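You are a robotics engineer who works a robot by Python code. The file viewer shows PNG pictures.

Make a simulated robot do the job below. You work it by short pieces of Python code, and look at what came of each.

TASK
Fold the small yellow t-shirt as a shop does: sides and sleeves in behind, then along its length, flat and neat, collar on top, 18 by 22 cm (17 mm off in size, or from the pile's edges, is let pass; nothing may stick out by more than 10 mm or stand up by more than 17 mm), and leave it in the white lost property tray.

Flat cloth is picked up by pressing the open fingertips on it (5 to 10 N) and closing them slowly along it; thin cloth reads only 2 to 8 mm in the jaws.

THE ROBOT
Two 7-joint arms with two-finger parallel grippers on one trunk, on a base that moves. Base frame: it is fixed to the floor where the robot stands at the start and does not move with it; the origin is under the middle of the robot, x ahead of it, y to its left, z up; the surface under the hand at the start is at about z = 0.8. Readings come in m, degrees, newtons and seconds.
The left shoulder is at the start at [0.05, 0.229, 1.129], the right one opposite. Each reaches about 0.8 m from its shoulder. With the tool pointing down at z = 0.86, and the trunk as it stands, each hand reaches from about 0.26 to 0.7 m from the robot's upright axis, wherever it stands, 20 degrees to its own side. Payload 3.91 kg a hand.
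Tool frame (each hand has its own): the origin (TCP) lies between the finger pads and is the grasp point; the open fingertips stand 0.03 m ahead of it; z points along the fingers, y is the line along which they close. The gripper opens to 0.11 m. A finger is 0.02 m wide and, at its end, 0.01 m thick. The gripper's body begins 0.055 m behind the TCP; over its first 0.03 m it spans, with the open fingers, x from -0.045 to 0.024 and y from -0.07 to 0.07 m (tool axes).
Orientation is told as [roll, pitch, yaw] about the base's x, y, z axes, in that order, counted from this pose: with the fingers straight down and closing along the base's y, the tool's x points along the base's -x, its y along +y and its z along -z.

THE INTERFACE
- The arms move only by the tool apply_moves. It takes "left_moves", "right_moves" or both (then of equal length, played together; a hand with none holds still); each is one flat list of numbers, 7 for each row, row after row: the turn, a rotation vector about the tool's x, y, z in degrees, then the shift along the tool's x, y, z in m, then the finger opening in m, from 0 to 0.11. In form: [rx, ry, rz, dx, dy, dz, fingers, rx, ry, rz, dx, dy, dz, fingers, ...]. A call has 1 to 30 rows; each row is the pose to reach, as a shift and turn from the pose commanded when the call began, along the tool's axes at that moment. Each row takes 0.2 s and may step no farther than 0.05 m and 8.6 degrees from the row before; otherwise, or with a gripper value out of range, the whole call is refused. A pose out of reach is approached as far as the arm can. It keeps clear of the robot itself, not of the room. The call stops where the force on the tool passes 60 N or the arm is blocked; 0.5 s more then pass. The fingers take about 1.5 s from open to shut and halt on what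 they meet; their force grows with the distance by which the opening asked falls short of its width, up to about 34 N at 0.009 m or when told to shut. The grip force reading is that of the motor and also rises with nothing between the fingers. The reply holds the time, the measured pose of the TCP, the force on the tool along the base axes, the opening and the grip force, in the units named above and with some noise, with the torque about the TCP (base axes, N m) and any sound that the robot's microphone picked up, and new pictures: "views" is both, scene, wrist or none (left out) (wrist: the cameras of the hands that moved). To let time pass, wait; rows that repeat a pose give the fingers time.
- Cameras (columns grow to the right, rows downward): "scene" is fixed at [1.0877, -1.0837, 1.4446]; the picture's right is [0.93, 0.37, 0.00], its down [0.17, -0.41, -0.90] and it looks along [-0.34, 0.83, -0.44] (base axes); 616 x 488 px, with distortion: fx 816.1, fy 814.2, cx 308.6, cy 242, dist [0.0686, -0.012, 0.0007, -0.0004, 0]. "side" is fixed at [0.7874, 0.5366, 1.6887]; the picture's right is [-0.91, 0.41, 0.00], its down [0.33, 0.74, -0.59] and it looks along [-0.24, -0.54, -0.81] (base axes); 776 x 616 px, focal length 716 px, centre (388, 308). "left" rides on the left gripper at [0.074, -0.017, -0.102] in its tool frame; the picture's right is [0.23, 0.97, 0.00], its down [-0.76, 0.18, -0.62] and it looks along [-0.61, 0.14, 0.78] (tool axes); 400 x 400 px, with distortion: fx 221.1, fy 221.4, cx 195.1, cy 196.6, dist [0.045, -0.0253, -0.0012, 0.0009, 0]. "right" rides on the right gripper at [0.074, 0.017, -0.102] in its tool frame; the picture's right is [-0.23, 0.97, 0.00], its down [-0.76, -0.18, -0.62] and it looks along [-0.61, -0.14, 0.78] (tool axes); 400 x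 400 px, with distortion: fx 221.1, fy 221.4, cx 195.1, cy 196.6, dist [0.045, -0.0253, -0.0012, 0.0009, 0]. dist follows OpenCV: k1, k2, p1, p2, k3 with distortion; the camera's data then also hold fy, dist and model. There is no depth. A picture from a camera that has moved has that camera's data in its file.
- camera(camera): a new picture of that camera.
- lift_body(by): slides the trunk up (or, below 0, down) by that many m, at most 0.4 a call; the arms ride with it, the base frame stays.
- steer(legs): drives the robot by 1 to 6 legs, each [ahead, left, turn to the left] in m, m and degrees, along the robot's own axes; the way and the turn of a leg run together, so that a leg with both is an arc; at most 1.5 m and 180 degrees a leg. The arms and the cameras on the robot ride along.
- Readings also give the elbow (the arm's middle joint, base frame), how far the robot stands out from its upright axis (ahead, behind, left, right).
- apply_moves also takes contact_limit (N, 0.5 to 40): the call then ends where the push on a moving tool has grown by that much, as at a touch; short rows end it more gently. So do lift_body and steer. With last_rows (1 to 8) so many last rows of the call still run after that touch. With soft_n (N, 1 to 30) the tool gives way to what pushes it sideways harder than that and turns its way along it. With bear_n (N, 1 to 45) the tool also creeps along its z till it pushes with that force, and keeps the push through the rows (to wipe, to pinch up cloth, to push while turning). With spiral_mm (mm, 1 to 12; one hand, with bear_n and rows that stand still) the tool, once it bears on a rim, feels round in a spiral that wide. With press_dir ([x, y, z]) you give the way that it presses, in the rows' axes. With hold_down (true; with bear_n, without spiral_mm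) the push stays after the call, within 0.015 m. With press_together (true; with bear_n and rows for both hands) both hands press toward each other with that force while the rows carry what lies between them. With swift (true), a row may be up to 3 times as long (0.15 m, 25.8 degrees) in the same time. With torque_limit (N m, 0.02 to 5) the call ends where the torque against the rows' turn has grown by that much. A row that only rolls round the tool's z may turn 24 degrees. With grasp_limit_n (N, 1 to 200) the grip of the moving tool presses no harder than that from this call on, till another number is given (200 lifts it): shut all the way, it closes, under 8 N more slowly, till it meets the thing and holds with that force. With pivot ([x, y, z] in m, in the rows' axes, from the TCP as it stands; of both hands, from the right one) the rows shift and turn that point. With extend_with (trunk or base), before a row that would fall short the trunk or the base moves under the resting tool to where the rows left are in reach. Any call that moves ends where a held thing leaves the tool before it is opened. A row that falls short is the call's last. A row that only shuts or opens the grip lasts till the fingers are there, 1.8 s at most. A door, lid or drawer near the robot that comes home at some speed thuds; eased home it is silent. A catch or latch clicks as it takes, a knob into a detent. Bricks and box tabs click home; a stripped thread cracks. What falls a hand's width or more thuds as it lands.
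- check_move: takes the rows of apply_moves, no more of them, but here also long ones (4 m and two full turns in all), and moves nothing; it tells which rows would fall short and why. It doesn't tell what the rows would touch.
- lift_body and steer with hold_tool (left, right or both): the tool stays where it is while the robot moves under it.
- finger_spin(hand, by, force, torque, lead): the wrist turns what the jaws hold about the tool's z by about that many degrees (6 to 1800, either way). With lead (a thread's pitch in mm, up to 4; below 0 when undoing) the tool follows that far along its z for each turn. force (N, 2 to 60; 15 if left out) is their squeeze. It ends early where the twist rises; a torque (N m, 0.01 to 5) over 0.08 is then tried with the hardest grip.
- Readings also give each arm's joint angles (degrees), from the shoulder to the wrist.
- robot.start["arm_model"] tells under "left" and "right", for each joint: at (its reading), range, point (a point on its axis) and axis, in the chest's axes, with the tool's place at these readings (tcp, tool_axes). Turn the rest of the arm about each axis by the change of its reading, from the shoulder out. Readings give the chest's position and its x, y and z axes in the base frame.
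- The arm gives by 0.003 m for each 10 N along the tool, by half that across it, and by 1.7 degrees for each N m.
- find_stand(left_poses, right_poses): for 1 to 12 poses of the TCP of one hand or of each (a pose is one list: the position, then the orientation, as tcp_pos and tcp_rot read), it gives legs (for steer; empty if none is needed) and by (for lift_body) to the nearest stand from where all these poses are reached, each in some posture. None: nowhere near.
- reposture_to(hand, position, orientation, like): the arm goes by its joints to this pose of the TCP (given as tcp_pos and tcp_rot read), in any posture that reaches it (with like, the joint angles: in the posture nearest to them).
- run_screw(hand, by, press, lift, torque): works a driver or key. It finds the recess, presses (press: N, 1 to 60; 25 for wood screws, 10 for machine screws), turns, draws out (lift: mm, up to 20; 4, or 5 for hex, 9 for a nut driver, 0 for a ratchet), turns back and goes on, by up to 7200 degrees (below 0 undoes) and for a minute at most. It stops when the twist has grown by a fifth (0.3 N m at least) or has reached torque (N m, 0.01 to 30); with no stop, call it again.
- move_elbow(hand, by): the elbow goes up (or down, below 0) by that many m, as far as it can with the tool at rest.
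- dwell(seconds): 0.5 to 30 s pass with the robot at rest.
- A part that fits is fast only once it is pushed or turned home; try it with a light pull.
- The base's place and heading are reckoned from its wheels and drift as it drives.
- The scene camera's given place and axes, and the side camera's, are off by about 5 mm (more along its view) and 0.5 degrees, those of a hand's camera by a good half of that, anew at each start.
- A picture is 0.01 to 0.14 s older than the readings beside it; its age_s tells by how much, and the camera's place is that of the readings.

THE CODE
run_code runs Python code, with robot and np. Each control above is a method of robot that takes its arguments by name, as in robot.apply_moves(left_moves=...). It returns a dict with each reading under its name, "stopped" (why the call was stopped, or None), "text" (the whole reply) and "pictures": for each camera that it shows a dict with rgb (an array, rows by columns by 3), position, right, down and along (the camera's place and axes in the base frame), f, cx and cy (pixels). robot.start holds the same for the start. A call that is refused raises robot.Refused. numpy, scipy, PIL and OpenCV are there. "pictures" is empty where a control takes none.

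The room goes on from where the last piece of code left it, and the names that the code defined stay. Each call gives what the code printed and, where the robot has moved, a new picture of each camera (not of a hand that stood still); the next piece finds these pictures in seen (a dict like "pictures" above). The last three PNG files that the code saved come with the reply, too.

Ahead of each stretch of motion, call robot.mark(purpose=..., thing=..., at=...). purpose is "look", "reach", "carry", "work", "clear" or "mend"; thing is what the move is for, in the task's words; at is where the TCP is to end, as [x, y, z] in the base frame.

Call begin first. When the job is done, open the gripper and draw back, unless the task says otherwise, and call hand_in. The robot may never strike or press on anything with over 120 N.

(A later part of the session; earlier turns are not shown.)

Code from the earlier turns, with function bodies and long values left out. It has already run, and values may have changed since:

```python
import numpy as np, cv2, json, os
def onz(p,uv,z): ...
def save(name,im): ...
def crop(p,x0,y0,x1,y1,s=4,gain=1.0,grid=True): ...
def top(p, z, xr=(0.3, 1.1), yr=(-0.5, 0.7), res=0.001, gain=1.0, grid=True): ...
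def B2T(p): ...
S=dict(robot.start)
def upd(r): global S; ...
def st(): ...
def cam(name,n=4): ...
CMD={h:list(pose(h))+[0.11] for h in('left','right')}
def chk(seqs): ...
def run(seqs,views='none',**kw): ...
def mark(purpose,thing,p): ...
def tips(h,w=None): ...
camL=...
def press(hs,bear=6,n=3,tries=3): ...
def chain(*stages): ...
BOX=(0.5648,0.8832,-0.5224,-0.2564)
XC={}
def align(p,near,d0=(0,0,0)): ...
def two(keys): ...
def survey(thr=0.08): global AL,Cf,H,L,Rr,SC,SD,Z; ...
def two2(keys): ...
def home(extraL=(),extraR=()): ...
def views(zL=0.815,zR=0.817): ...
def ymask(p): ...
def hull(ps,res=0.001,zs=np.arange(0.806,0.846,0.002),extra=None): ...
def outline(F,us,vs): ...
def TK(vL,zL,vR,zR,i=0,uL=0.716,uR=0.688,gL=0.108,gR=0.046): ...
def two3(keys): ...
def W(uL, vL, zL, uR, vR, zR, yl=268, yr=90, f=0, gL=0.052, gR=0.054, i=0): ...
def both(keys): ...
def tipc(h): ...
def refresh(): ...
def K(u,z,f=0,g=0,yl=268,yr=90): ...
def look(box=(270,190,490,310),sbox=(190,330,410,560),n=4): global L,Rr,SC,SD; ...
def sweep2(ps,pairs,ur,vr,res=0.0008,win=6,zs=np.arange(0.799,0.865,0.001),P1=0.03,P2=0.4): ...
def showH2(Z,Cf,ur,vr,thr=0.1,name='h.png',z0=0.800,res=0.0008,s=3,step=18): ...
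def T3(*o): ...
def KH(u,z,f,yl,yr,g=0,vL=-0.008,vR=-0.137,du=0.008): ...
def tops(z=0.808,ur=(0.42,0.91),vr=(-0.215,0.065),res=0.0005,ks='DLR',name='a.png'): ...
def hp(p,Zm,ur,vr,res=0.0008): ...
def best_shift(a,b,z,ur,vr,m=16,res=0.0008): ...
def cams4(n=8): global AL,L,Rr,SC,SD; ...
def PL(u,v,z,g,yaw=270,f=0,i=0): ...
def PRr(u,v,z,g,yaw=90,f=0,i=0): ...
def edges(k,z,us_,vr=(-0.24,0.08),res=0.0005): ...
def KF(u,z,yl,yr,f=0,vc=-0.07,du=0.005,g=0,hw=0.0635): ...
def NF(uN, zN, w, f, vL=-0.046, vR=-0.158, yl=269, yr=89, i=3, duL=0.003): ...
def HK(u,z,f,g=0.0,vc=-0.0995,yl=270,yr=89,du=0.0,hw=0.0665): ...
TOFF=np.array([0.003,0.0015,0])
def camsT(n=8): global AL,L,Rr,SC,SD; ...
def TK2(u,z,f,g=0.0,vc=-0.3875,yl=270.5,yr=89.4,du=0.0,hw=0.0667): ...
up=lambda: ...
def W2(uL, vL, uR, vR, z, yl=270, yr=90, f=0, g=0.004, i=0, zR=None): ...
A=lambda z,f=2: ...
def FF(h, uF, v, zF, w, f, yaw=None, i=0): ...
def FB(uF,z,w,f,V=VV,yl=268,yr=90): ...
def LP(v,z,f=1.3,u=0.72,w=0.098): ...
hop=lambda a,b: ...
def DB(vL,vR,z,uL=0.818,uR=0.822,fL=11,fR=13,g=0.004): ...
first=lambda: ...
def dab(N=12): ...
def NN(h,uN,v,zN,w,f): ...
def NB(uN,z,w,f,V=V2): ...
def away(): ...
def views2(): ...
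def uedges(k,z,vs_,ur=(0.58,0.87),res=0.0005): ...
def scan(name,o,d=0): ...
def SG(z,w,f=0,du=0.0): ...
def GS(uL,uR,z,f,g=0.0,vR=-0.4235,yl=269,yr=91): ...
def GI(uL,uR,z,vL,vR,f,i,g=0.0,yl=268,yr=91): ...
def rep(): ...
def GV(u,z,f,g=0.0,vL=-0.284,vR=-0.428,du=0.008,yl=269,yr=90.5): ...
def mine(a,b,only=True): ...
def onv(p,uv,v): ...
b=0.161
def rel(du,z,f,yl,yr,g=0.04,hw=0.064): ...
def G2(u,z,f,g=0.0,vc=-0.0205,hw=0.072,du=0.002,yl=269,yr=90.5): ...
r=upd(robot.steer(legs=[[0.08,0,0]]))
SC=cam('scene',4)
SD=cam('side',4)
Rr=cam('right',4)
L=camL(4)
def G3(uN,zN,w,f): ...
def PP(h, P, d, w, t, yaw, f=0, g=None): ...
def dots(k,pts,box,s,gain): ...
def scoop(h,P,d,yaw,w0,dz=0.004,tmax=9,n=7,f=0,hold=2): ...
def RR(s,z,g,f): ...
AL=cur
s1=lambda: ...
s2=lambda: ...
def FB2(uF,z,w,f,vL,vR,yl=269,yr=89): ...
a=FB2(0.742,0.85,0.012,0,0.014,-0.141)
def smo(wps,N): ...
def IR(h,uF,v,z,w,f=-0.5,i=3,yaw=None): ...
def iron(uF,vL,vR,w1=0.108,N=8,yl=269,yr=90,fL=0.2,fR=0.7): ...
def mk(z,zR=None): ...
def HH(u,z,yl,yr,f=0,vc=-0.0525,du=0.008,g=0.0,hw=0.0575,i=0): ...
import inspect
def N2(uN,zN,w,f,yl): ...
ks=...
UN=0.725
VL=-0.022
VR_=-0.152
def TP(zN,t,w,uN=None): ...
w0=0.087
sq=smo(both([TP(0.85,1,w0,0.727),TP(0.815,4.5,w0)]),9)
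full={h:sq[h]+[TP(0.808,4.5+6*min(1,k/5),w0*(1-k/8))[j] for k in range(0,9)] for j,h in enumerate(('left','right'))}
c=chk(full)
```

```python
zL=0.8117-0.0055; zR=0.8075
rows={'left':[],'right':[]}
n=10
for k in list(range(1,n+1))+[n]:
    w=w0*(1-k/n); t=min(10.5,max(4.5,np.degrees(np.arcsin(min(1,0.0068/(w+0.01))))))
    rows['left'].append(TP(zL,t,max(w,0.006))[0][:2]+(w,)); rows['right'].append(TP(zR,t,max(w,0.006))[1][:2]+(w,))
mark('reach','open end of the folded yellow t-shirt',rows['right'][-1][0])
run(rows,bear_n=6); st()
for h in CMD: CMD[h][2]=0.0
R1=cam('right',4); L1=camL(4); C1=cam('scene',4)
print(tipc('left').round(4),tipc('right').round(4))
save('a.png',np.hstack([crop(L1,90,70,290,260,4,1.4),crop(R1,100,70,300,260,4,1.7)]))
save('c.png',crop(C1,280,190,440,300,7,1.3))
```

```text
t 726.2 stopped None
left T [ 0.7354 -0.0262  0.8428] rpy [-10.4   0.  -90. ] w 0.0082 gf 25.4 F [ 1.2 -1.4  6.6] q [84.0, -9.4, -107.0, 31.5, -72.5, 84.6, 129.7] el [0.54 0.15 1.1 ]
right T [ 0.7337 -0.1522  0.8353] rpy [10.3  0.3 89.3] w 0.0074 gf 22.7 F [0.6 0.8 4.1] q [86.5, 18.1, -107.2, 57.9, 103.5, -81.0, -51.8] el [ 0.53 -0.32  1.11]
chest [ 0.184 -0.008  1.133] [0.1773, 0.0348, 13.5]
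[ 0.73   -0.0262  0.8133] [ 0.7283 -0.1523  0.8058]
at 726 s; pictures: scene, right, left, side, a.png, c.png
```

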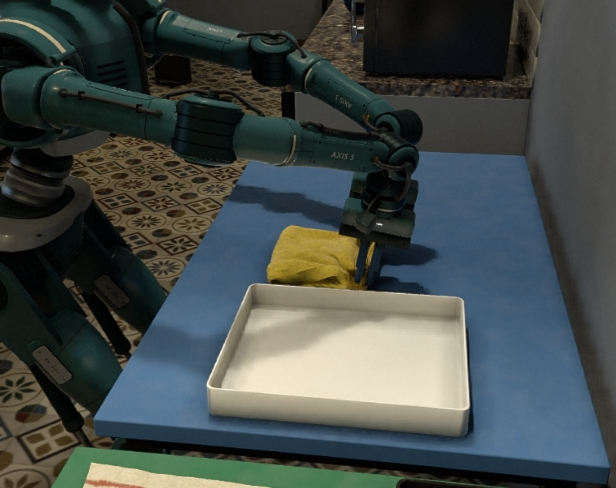

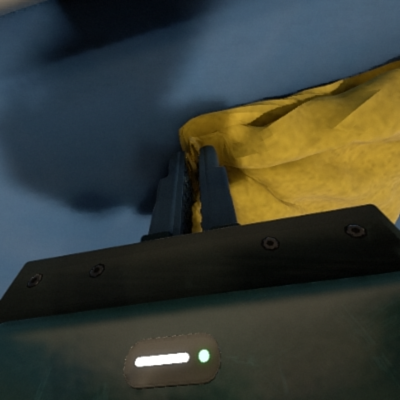

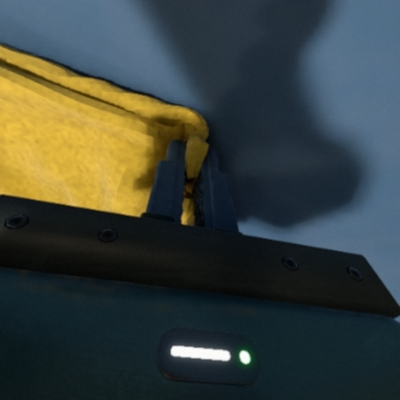

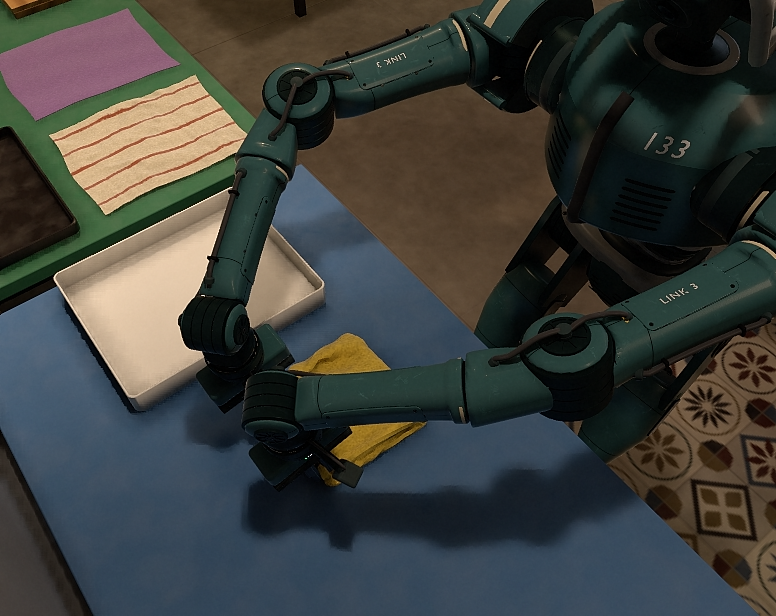

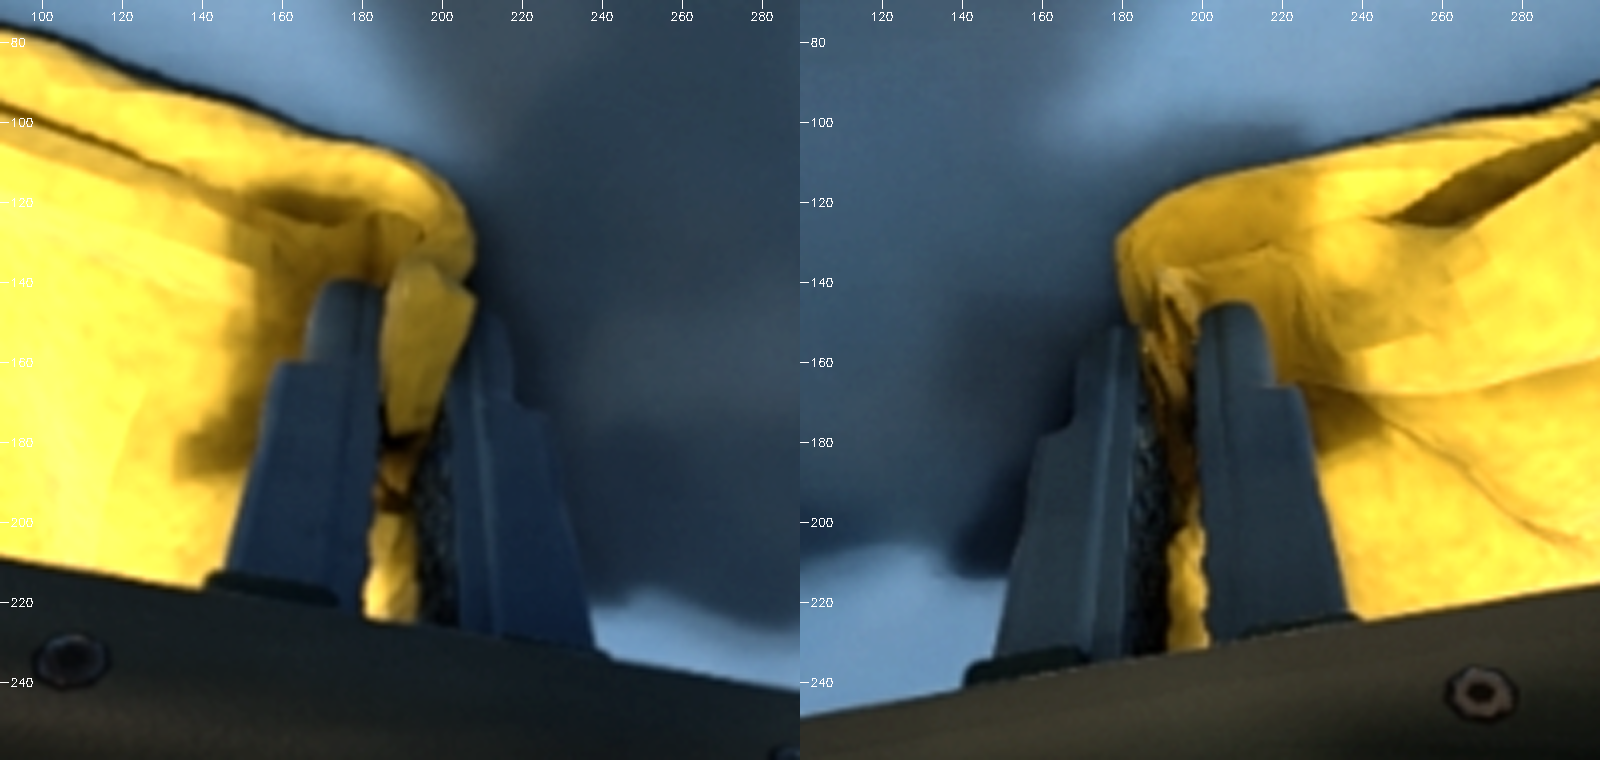

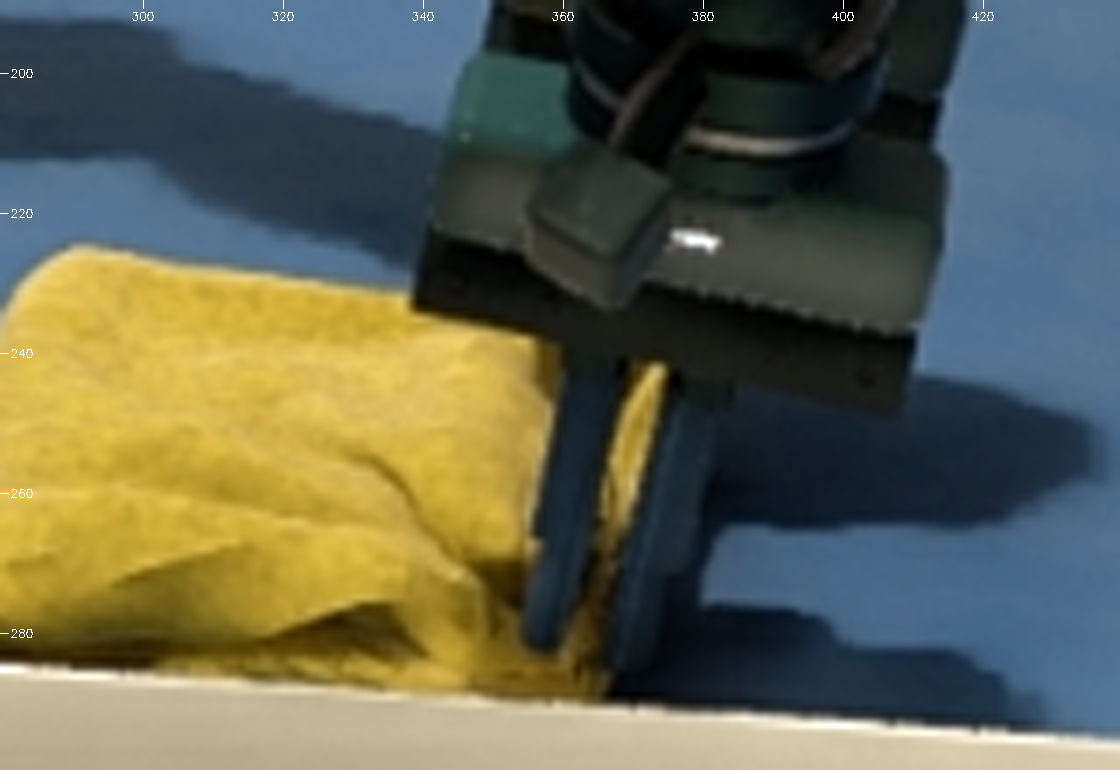

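```python
def HK(u,z,f,g=0.0,vc=-0.0873,yl=270,yr=89.2,du=0.001,hw=0.0649): return KF(u,z,yl,yr,f,vc,du,g,hw)
sq=smo(both([HK(0.727,0.827,-9.5),HK(0.717,0.858,-5),HK(0.700,0.90,-1),HK(0.680,0.955,3),HK(0.680,1.003,8),HK(0.705,1.036,13)]),18)
c=chk(sq); print(c); assert 'every row' in c,c
mark('carry','folded yellow t-shirt',sq['right'][-1][0])
run(sq); st(); cams4(6)
save('a.png',crop(SC,270,60,430,290,5,1.3))
save('b.png',np.hstack([crop(L,60,30,330,250,3.2,1.3),crop(Rr,60,30,330,250,3.2,1.5)]))
save('c.png',crop(SD,190,280,400,500,4.5,1.4))
```

```text
every row is in reach
t 730.0 stopped None
left T [ 0.6975 -0.027   1.0679] rpy [ 13.1   0.2 -89.9] w 0.0074 gf 23.5 F [-0.2 -0.8 -0.7] q [113.8, 7.7, -100.9, 77.1, -77.6, 83.6, 157.9] el [0.52 0.24 1.25]
right T [ 0.6976 -0.1518  1.0625] rpy [-12.6  -0.2  89.3] w 0.007 gf 22.2 F [-1.1  0.2 -0.6] q [112.5, 34.1, -99.7, 93.6, 98.0, -85.3, -31.0] el [ 0.48 -0.4   1.23]
chest [ 0.184 -0.008  1.131] [0.1773, 0.0348, 13.5]
at 735 s; pictures: scene, right, left, side, a.png, b.png, c.png
```

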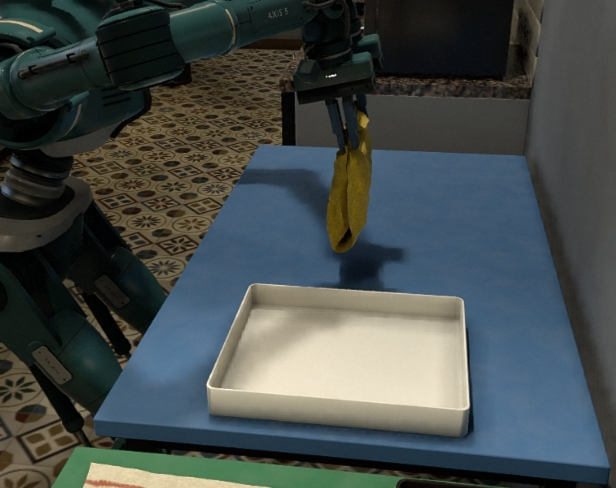

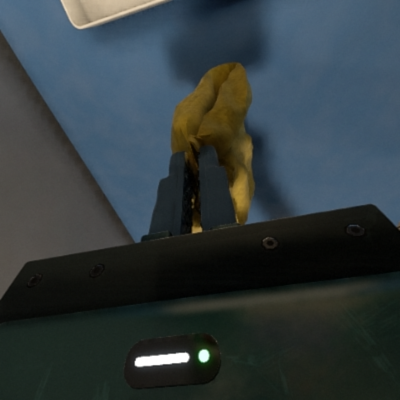

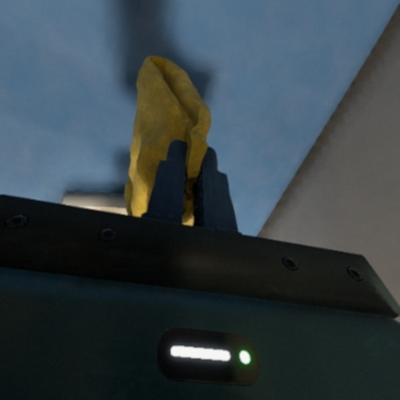

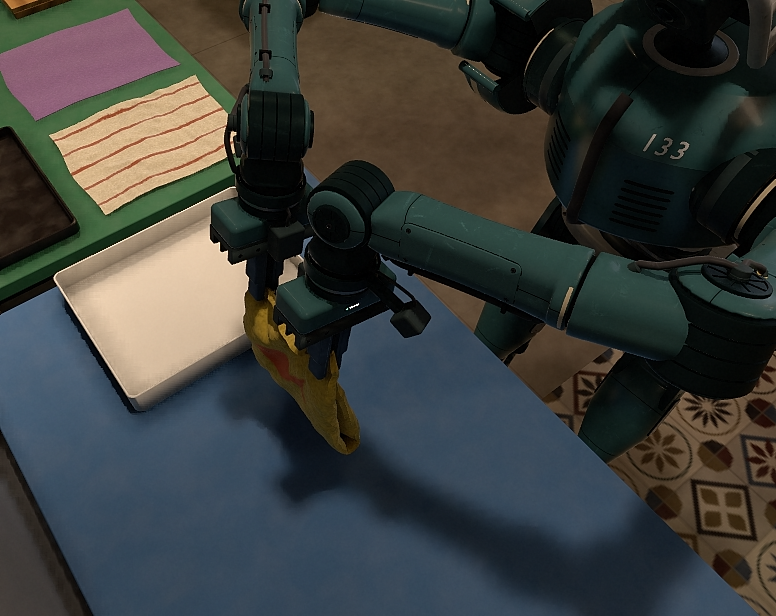

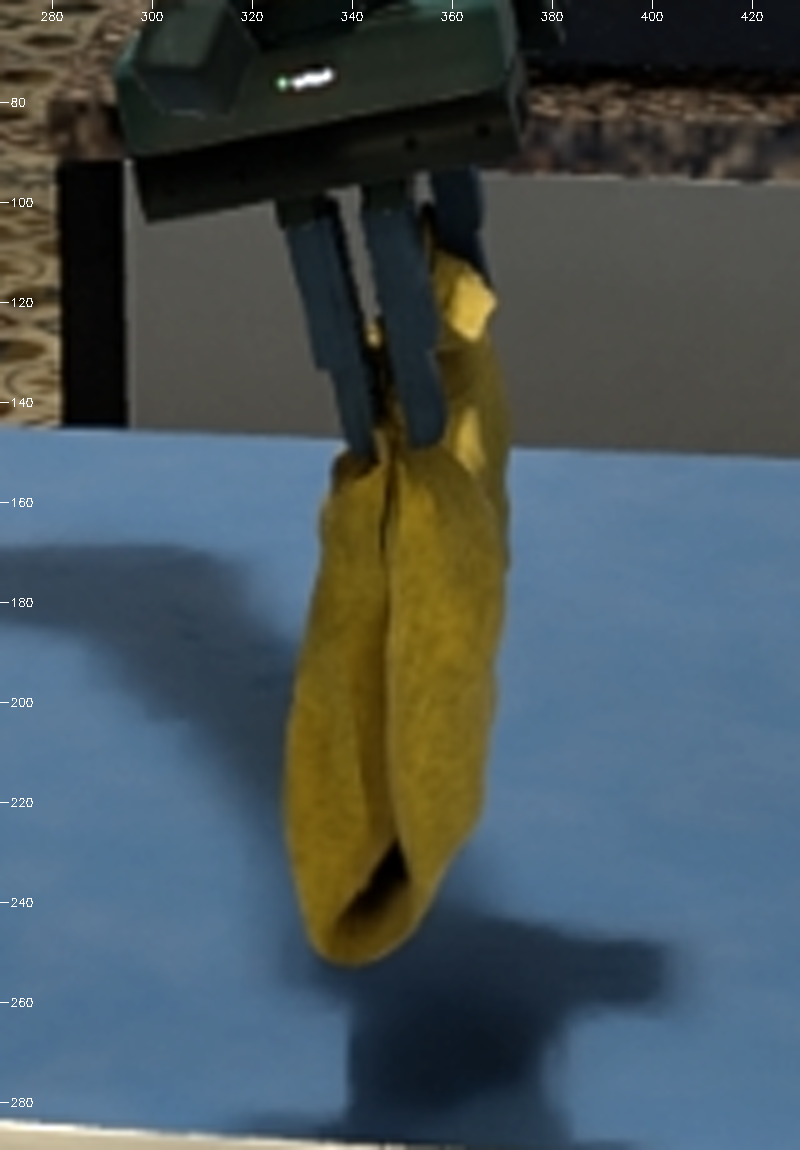

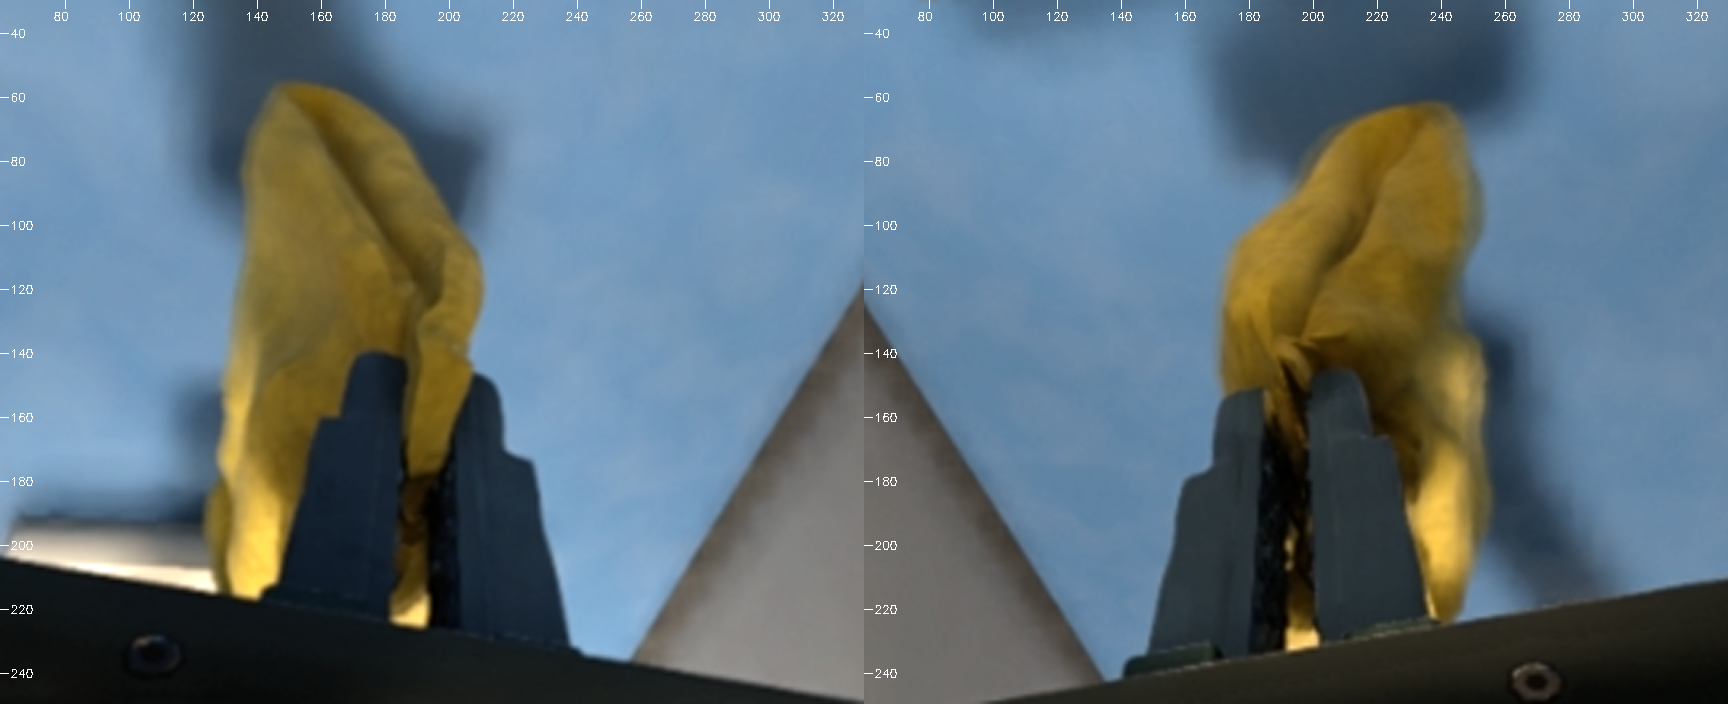

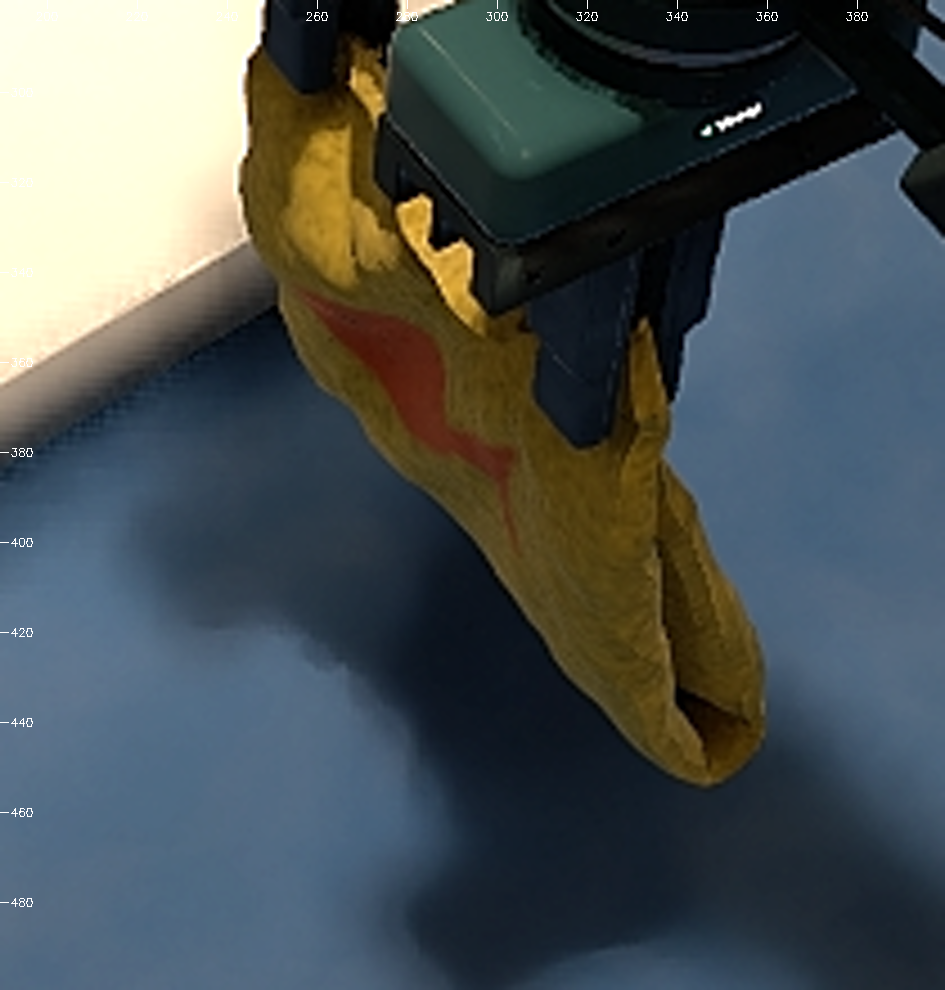

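```python
X1=T3(('C',(340,252)),('R',(235,62))); X2=T3(('D',(347,454)),('L',(150,56)))
assert min(X1[2],X2[2])>0.855
mark('carry','folded yellow t-shirt to the white lost property tray',CMD['right'][0]+[-0.015,-0.32,0])
r=upd(robot.steer(legs=[[-0.015,-0.32,0]])); print(r['stopped']); refresh(); st()
Rr=cam('right',6); L=camL(6); SC=cam('scene',6); SD=cam('side',6)
a=np.array(top(L,0.842,(0.50,0.92),(-0.56,-0.20),0.0006,1.0)); b=np.array(top(Rr,0.842,(0.50,0.92),(-0.56,-0.20),0.0006,1.0))
save('a.png',np.hstack([a,b]))
print(BOX,XC,TOFF)
for k,p in (('L',L),('R',Rr)):
    try: q,x,n=align(p,True,XC[k][:3]); print(k,x.round(4),n)
    except Exception as e: print(k,e)
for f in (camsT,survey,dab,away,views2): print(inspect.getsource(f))
```

```text
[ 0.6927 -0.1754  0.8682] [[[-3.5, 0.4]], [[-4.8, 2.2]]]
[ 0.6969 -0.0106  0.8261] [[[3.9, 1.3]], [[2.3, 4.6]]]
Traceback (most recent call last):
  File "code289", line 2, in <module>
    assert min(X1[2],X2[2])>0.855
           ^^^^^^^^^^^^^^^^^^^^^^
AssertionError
at 735 s; pictures: none, as the robot has not moved
```

```python
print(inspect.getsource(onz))
for z in (0.83,0.845,0.86,0.87,0.88,0.89):
    print(z,'D',onz('D',[(347,454)],z) if True else '')
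for z in (0.83,0.845,0.86,0.87,0.88,0.89):
    print(z,'L',onz('L',[(150,56)],z),'R',onz('R',[(235,62)],z),'C',onz('C',[(340,252)],z))
```

```text
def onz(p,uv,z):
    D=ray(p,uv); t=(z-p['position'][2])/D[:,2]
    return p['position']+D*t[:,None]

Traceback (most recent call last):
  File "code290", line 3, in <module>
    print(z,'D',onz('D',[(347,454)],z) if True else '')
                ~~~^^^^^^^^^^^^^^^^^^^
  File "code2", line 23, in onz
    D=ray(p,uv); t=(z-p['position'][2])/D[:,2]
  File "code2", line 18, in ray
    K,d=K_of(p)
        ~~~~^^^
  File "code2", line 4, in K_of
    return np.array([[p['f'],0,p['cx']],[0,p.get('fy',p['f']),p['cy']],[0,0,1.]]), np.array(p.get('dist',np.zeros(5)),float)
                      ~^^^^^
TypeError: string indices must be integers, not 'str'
at 735 s; pictures: none, as the robot has not moved
```

```python
for z in (0.83,0.845,0.86,0.87,0.88,0.89):
    print(z,*[(k,onz(AL[k],np.array([uv],float),z)[0,:2].round(3)) for k,uv in (('D',(347,454)),('L',(150,56)),('R',(235,62)),('C',(340,252)))])
```

```text
0.83 ('D', array([ 0.701, -0.014])) ('L', array([ 0.693, -0.006])) ('R', array([ 0.691, -0.17 ])) ('C', array([ 0.691, -0.098]))
0.845 ('D', array([ 0.704, -0.008])) ('L', array([ 0.692, -0.003])) ('R', array([ 0.69 , -0.173])) ('C', array([ 0.693, -0.128]))
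0.86 ('D', array([ 0.708, -0.002])) ('L', array([ 0.691, -0.001])) ('R', array([ 0.688, -0.175])) ('C', array([ 0.696, -0.157]))
0.87 ('D', array([0.71 , 0.002])) ('L', array([0.69, 0.  ])) ('R', array([ 0.687, -0.177])) ('C', array([ 0.698, -0.177]))
0.88 ('D', array([0.712, 0.006])) ('L', array([0.689, 0.002])) ('R', array([ 0.686, -0.178])) ('C', array([ 0.7  , -0.196]))
0.89 ('D', array([0.715, 0.01 ])) ('L', array([0.688, 0.003])) ('R', array([ 0.685, -0.18 ])) ('C', array([ 0.702, -0.216]))
at 735 s; pictures: none, as the robot has not moved
```

```python
mark('carry','folded yellow t-shirt to the white lost property tray',CMD['right'][0]+[-0.015,-0.32,0])
r=upd(robot.steer(legs=[[-0.015,-0.32,0]])); print(r['stopped']); refresh(); st()
Rr=cam('right',6); L=camL(6); SC=cam('scene',6); SD=cam('side',6)
a=np.array(top(L,0.842,(0.50,0.92),(-0.56,-0.20),0.0006,1.0)); b=np.array(top(Rr,0.842,(0.50,0.92),(-0.56,-0.20),0.0006,1.0))
save('a.png',np.hstack([a,b]))
print(BOX,XC,TOFF)
for k,p in (('L',L),('R',Rr)):
    try: q,x,n=align(p,True,XC[k][:3]); print(k,x.round(4),n)
    except Exception as e: print(k,e)
```

```text
None
t 738.9 stopped None
left T [ 0.6818 -0.3477  1.0674] rpy [ 13.1   0.2 -89.7] w 0.0074 gf 23.1 F [-0.2 -1.  -0.6] q [113.7, 7.8, -100.9, 77.2, -77.6, 83.6, 157.9] el [ 0.5  -0.08  1.25]
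right T [ 0.6827 -0.473   1.0619] rpy [-12.6  -0.2  89.5] w 0.007 gf 22.4 F [-1.1  0.2 -0.5] q [112.5, 34.1, -99.8, 93.6, 97.9, -85.3, -31.0] el [ 0.47 -0.72  1.23]
chest [ 0.168 -0.331  1.132] [0.2402, -0.2808, 13.6]
(0.5648, 0.8832, -0.5224, -0.2564) {'L': array([ 9.92287294e-04,  2.62879919e-03, -7.39244339e-03,  1.92033543e-03,
        2.32422534e-05,  3.86959054e-03]), 'R': array([-1.62086521e-05,  3.82044375e-05, -3.19446007e-04, -1.68035052e-05,
       -5.80328510e-04,  3.95871065e-04]), 'C': array([ 0.00907908, -0.00887976,  0.00416488, -0.00230146,  0.00245398,
       -0.00305005]), 'D': array([ 0.00205545, -0.0135118 ,  0.00261476,  0.00784995, -0.00066091,
        0.00238832])} [0.003  0.0015 0.    ]
L [ 0.0015  0.0049 -0.0053  0.0011 -0.0026  0.0076] 37
R [-0.0011 -0.0008  0.0015  0.0017 -0.0027  0.0046] 51
at 744 s; pictures: scene, right, left, side, a.png
```

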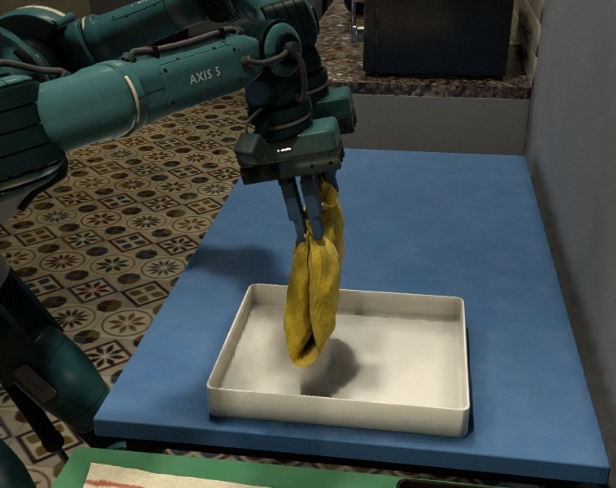

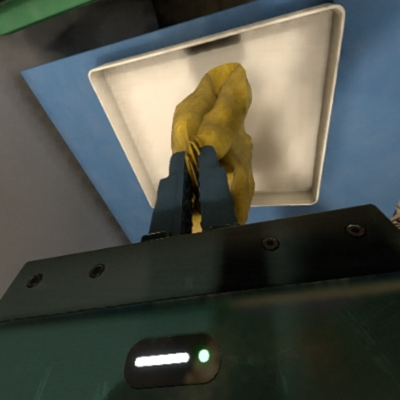

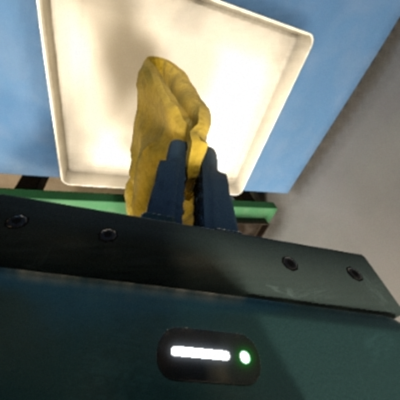

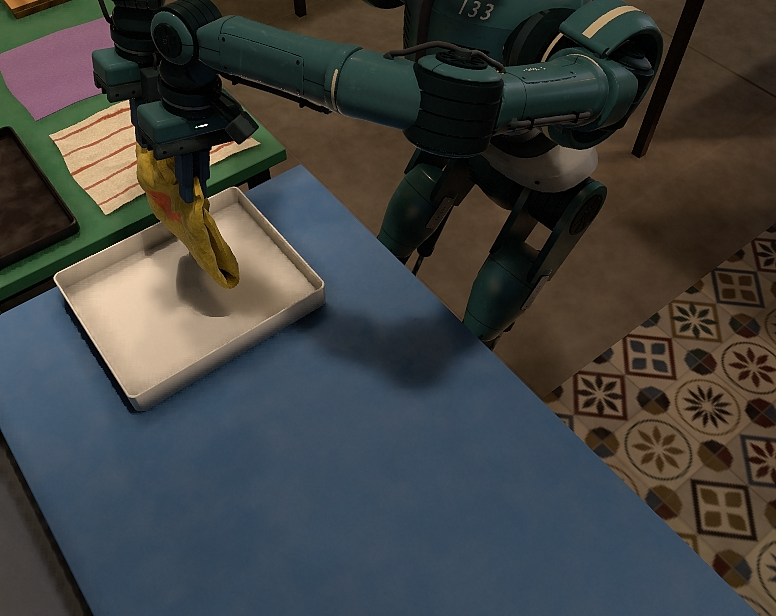

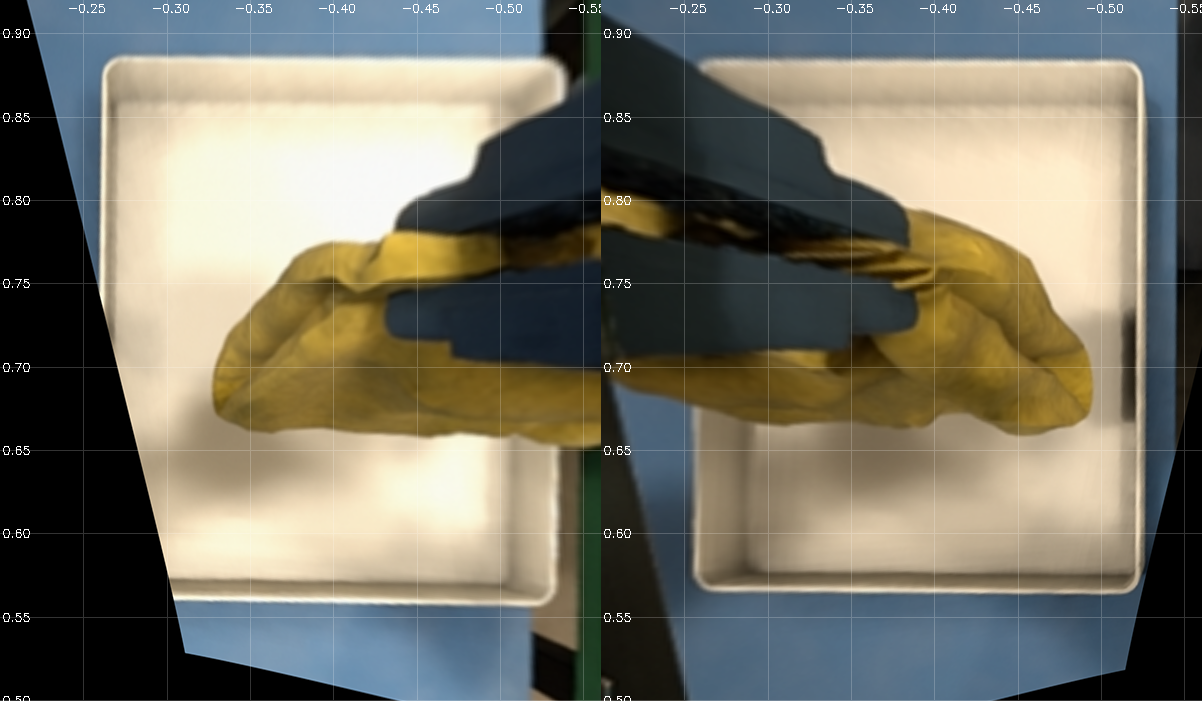

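```python
TOFF=np.array([0.001,0.0,0.0])
def TK2(u,z,f,g=0.0,vc=-0.380,yl=270.2,yr=89.4,du=0.0,hw=0.0648): return KF(u,z,yl,yr,f,vc,du,g,hw)
lay1=[TK2(0.735,1.032,17,vc=-0.395),TK2(0.812,1.010,25,vc=-0.382),TK2(0.841,0.980,28)]
lay2=[TK2(0.821,0.960,28),TK2(0.779,0.945,28),TK2(0.7325,0.9156,28),TK2(0.6994,0.877,28),TK2(0.682,0.846,28),TK2(0.674,0.829,28)]
sq=chain(lambda:smo(both(lay1),13),lambda:smo(both(lay2),17)); c=chk(sq); print(len(sq['left']),c[:600]); assert 'every row' in c
mark('carry','folded yellow t-shirt into the white lost property tray',sq['right'][-1][0])
run(sq); st(); camsT(6)
save('a.png',crop(SC,220,260,460,430,4.6,1.1)); save('b.png',crop(SD,60,180,320,400,4.4,1.3))
save('c.png',np.hstack([crop(L,60,0,400,260,2.5,1.1),crop(Rr,0,0,340,260,2.5,1.2)]))
```

```text
30 every row is in reach
t 752.9 stopped None
left T [ 0.6597 -0.3188  0.8608] rpy [ 28.   0. -90.] w 0.0074 gf 22.5 F [-0.  -0.6  0.1] q [72.0, 18.1, -88.0, 99.3, -135.2, 85.1, 172.5] el [ 0.51 -0.03  1.04]
right T [ 0.6601 -0.4455  0.8556] rpy [-27.9  -0.2  89.7] w 0.007 gf 22.6 F [-0.9 -0.2 -0.5] q [94.1, 32.0, -115.4, 109.1, 55.0, -63.8, 0.6] el [ 0.49 -0.71  1.14]
chest [ 0.169 -0.331  1.132] [0.2403, -0.281, 13.6]
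at 753 s; pictures: scene, right, left, side, a.png, b.png, c.png
```

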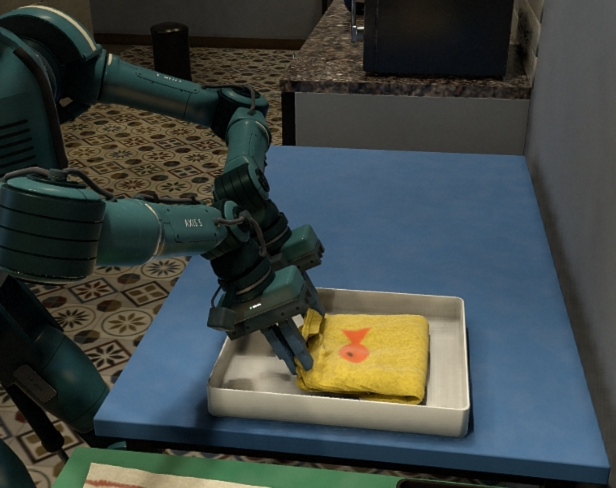

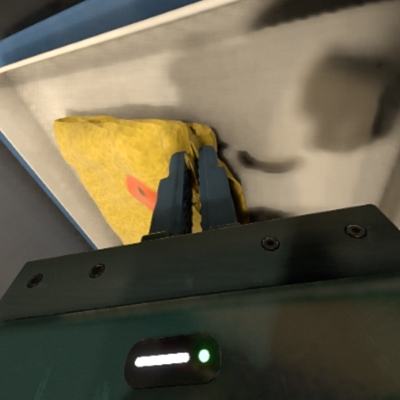

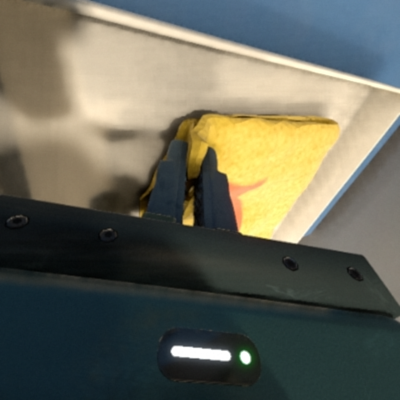

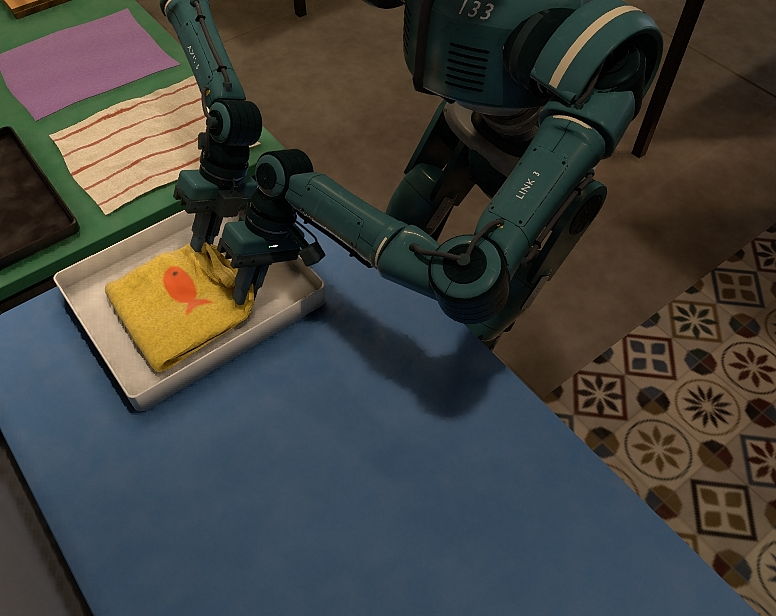

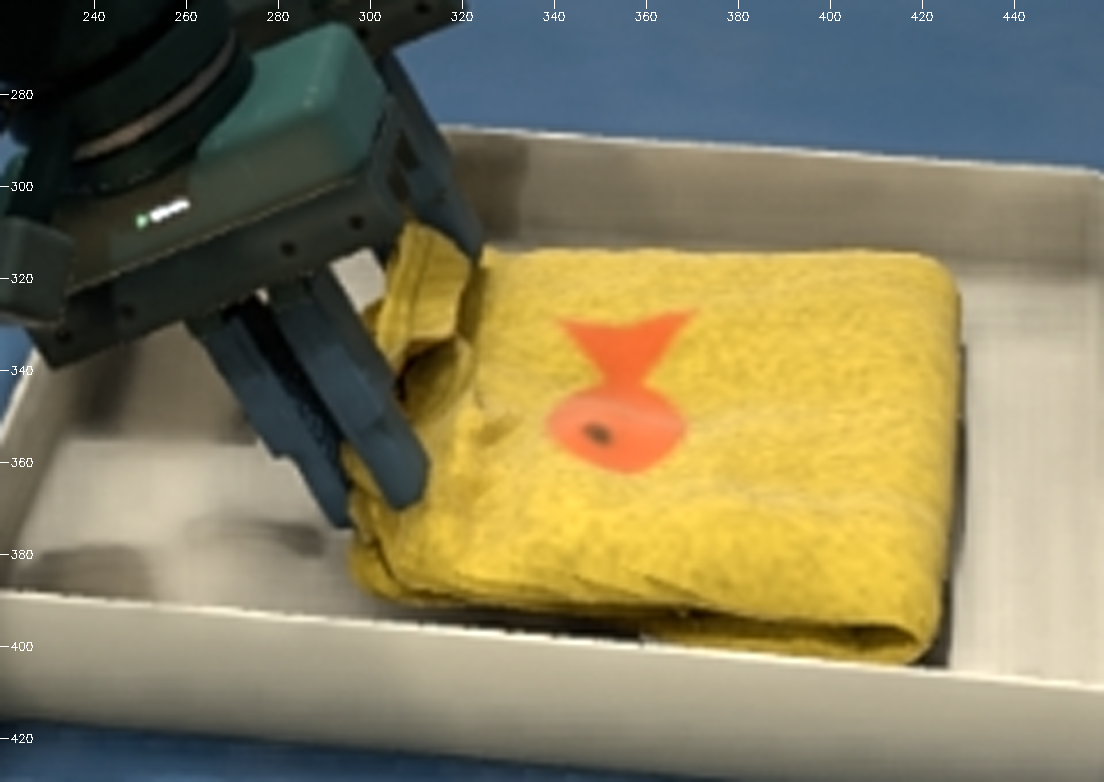

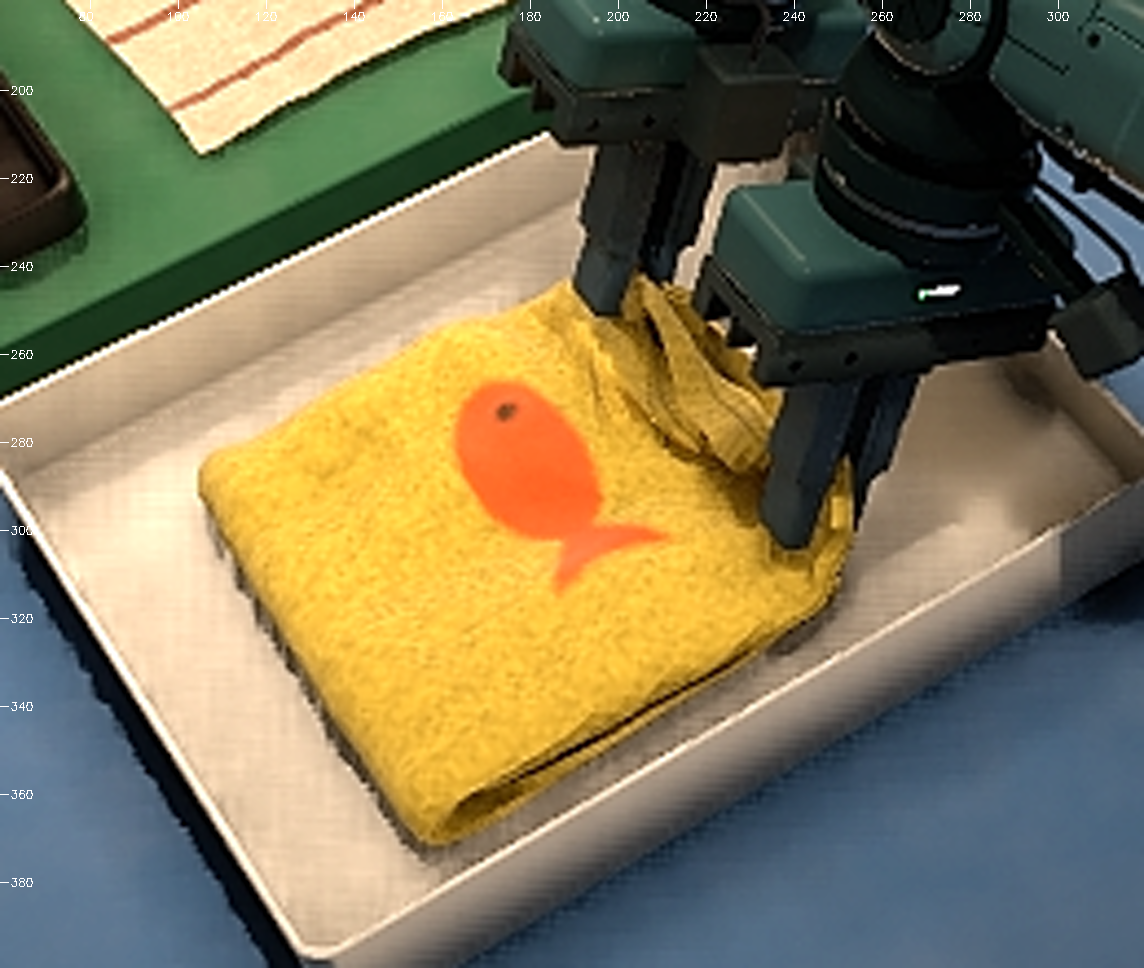

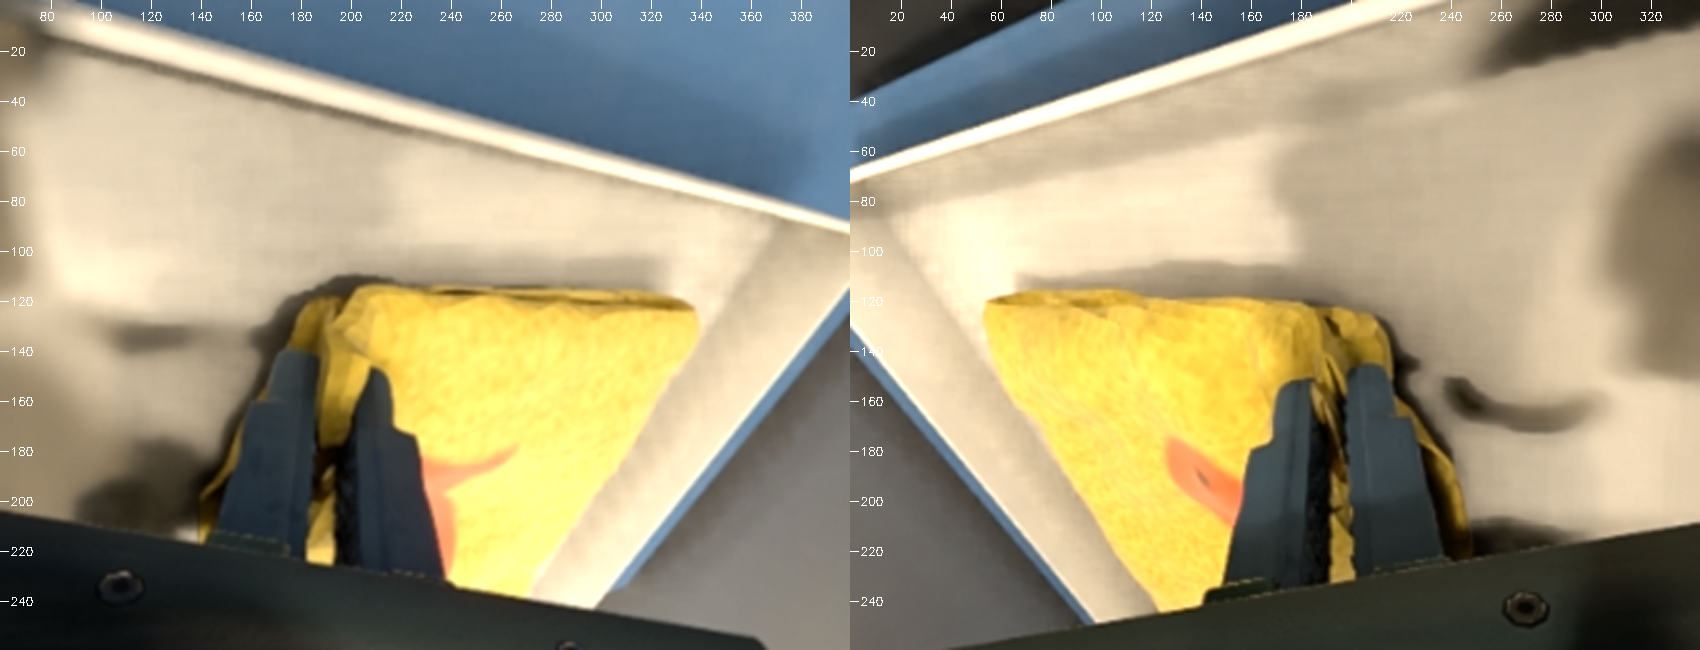

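```python
def F2(uF,zF,w,f,vL=-0.3152,vR=-0.4448,yl=270,yr=89.6,duL=0.0):
    # far finger's inner tip edge at (uF,zF), true heights
    a=np.radians(f); u=uF-w/2*np.cos(a); z=zF-w/2*np.sin(a)
    return PL(u+duL,vL,z+0.0015,w,yl,f),PRr(u,vR,z,w,yr,f)
ks=[F2(0.676,0.828,0.010,26),F2(0.675,0.828,0.022,23,yl=269.5),F2(0.674,0.828,0.034,19,yl=269),F2(0.672,0.828,0.046,15,yl=268.5),F2(0.670,0.828,0.058,11,yl=268),F2(0.668,0.829,0.068,8,yl=267.5),F2(0.667,0.834,0.072,6,yl=267)]
up=lambda: smo(both([F2(0.668,0.865,0.072,5,yl=267),F2(0.690,0.895,0.045,2,yl=268),F2(0.705,0.895,0.02,0,yl=269)]),9)
sq=chain(lambda:both(ks),up); c=chk(sq); print(c[:600]); assert 'every row' in c
mark('clear','folded yellow t-shirt',sq['right'][-1][0])
run(sq); st(); camsT(8)
save('a.png',crop(SC,230,280,440,420,5.3,1.1)); save('b.png',crop(SD,95,200,315,385,5,1.3))
tops(0.818,(0.57,0.86),(-0.495,-0.262),0.00042,'DLR','c.png')
```

```text
every row is in reach
t 756.6 stopped None
left T [ 0.6949 -0.3194  0.932 ] rpy [  0.    0.1 -91.3] w 0.0195 gf 0.0 F [-0.4 -0.7 -0.4] q [80.3, 8.8, -76.1, 69.9, -103.5, 98.2, 147.7] el [ 0.52 -0.07  1.08]
right T [ 0.6946 -0.445   0.9249] rpy [-0.2  0.2 89.6] w 0.0199 gf 0.0 F [-0.8 -0.1 -1. ] q [98.4, 24.6, -106.0, 81.0, 99.4, -79.1, -35.2] el [ 0.51 -0.67  1.17]
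chest [ 0.168 -0.331  1.132] [0.2403, -0.281, 13.6]
at 757 s; pictures: scene, right, left, side, a.png, b.png, c.png
```

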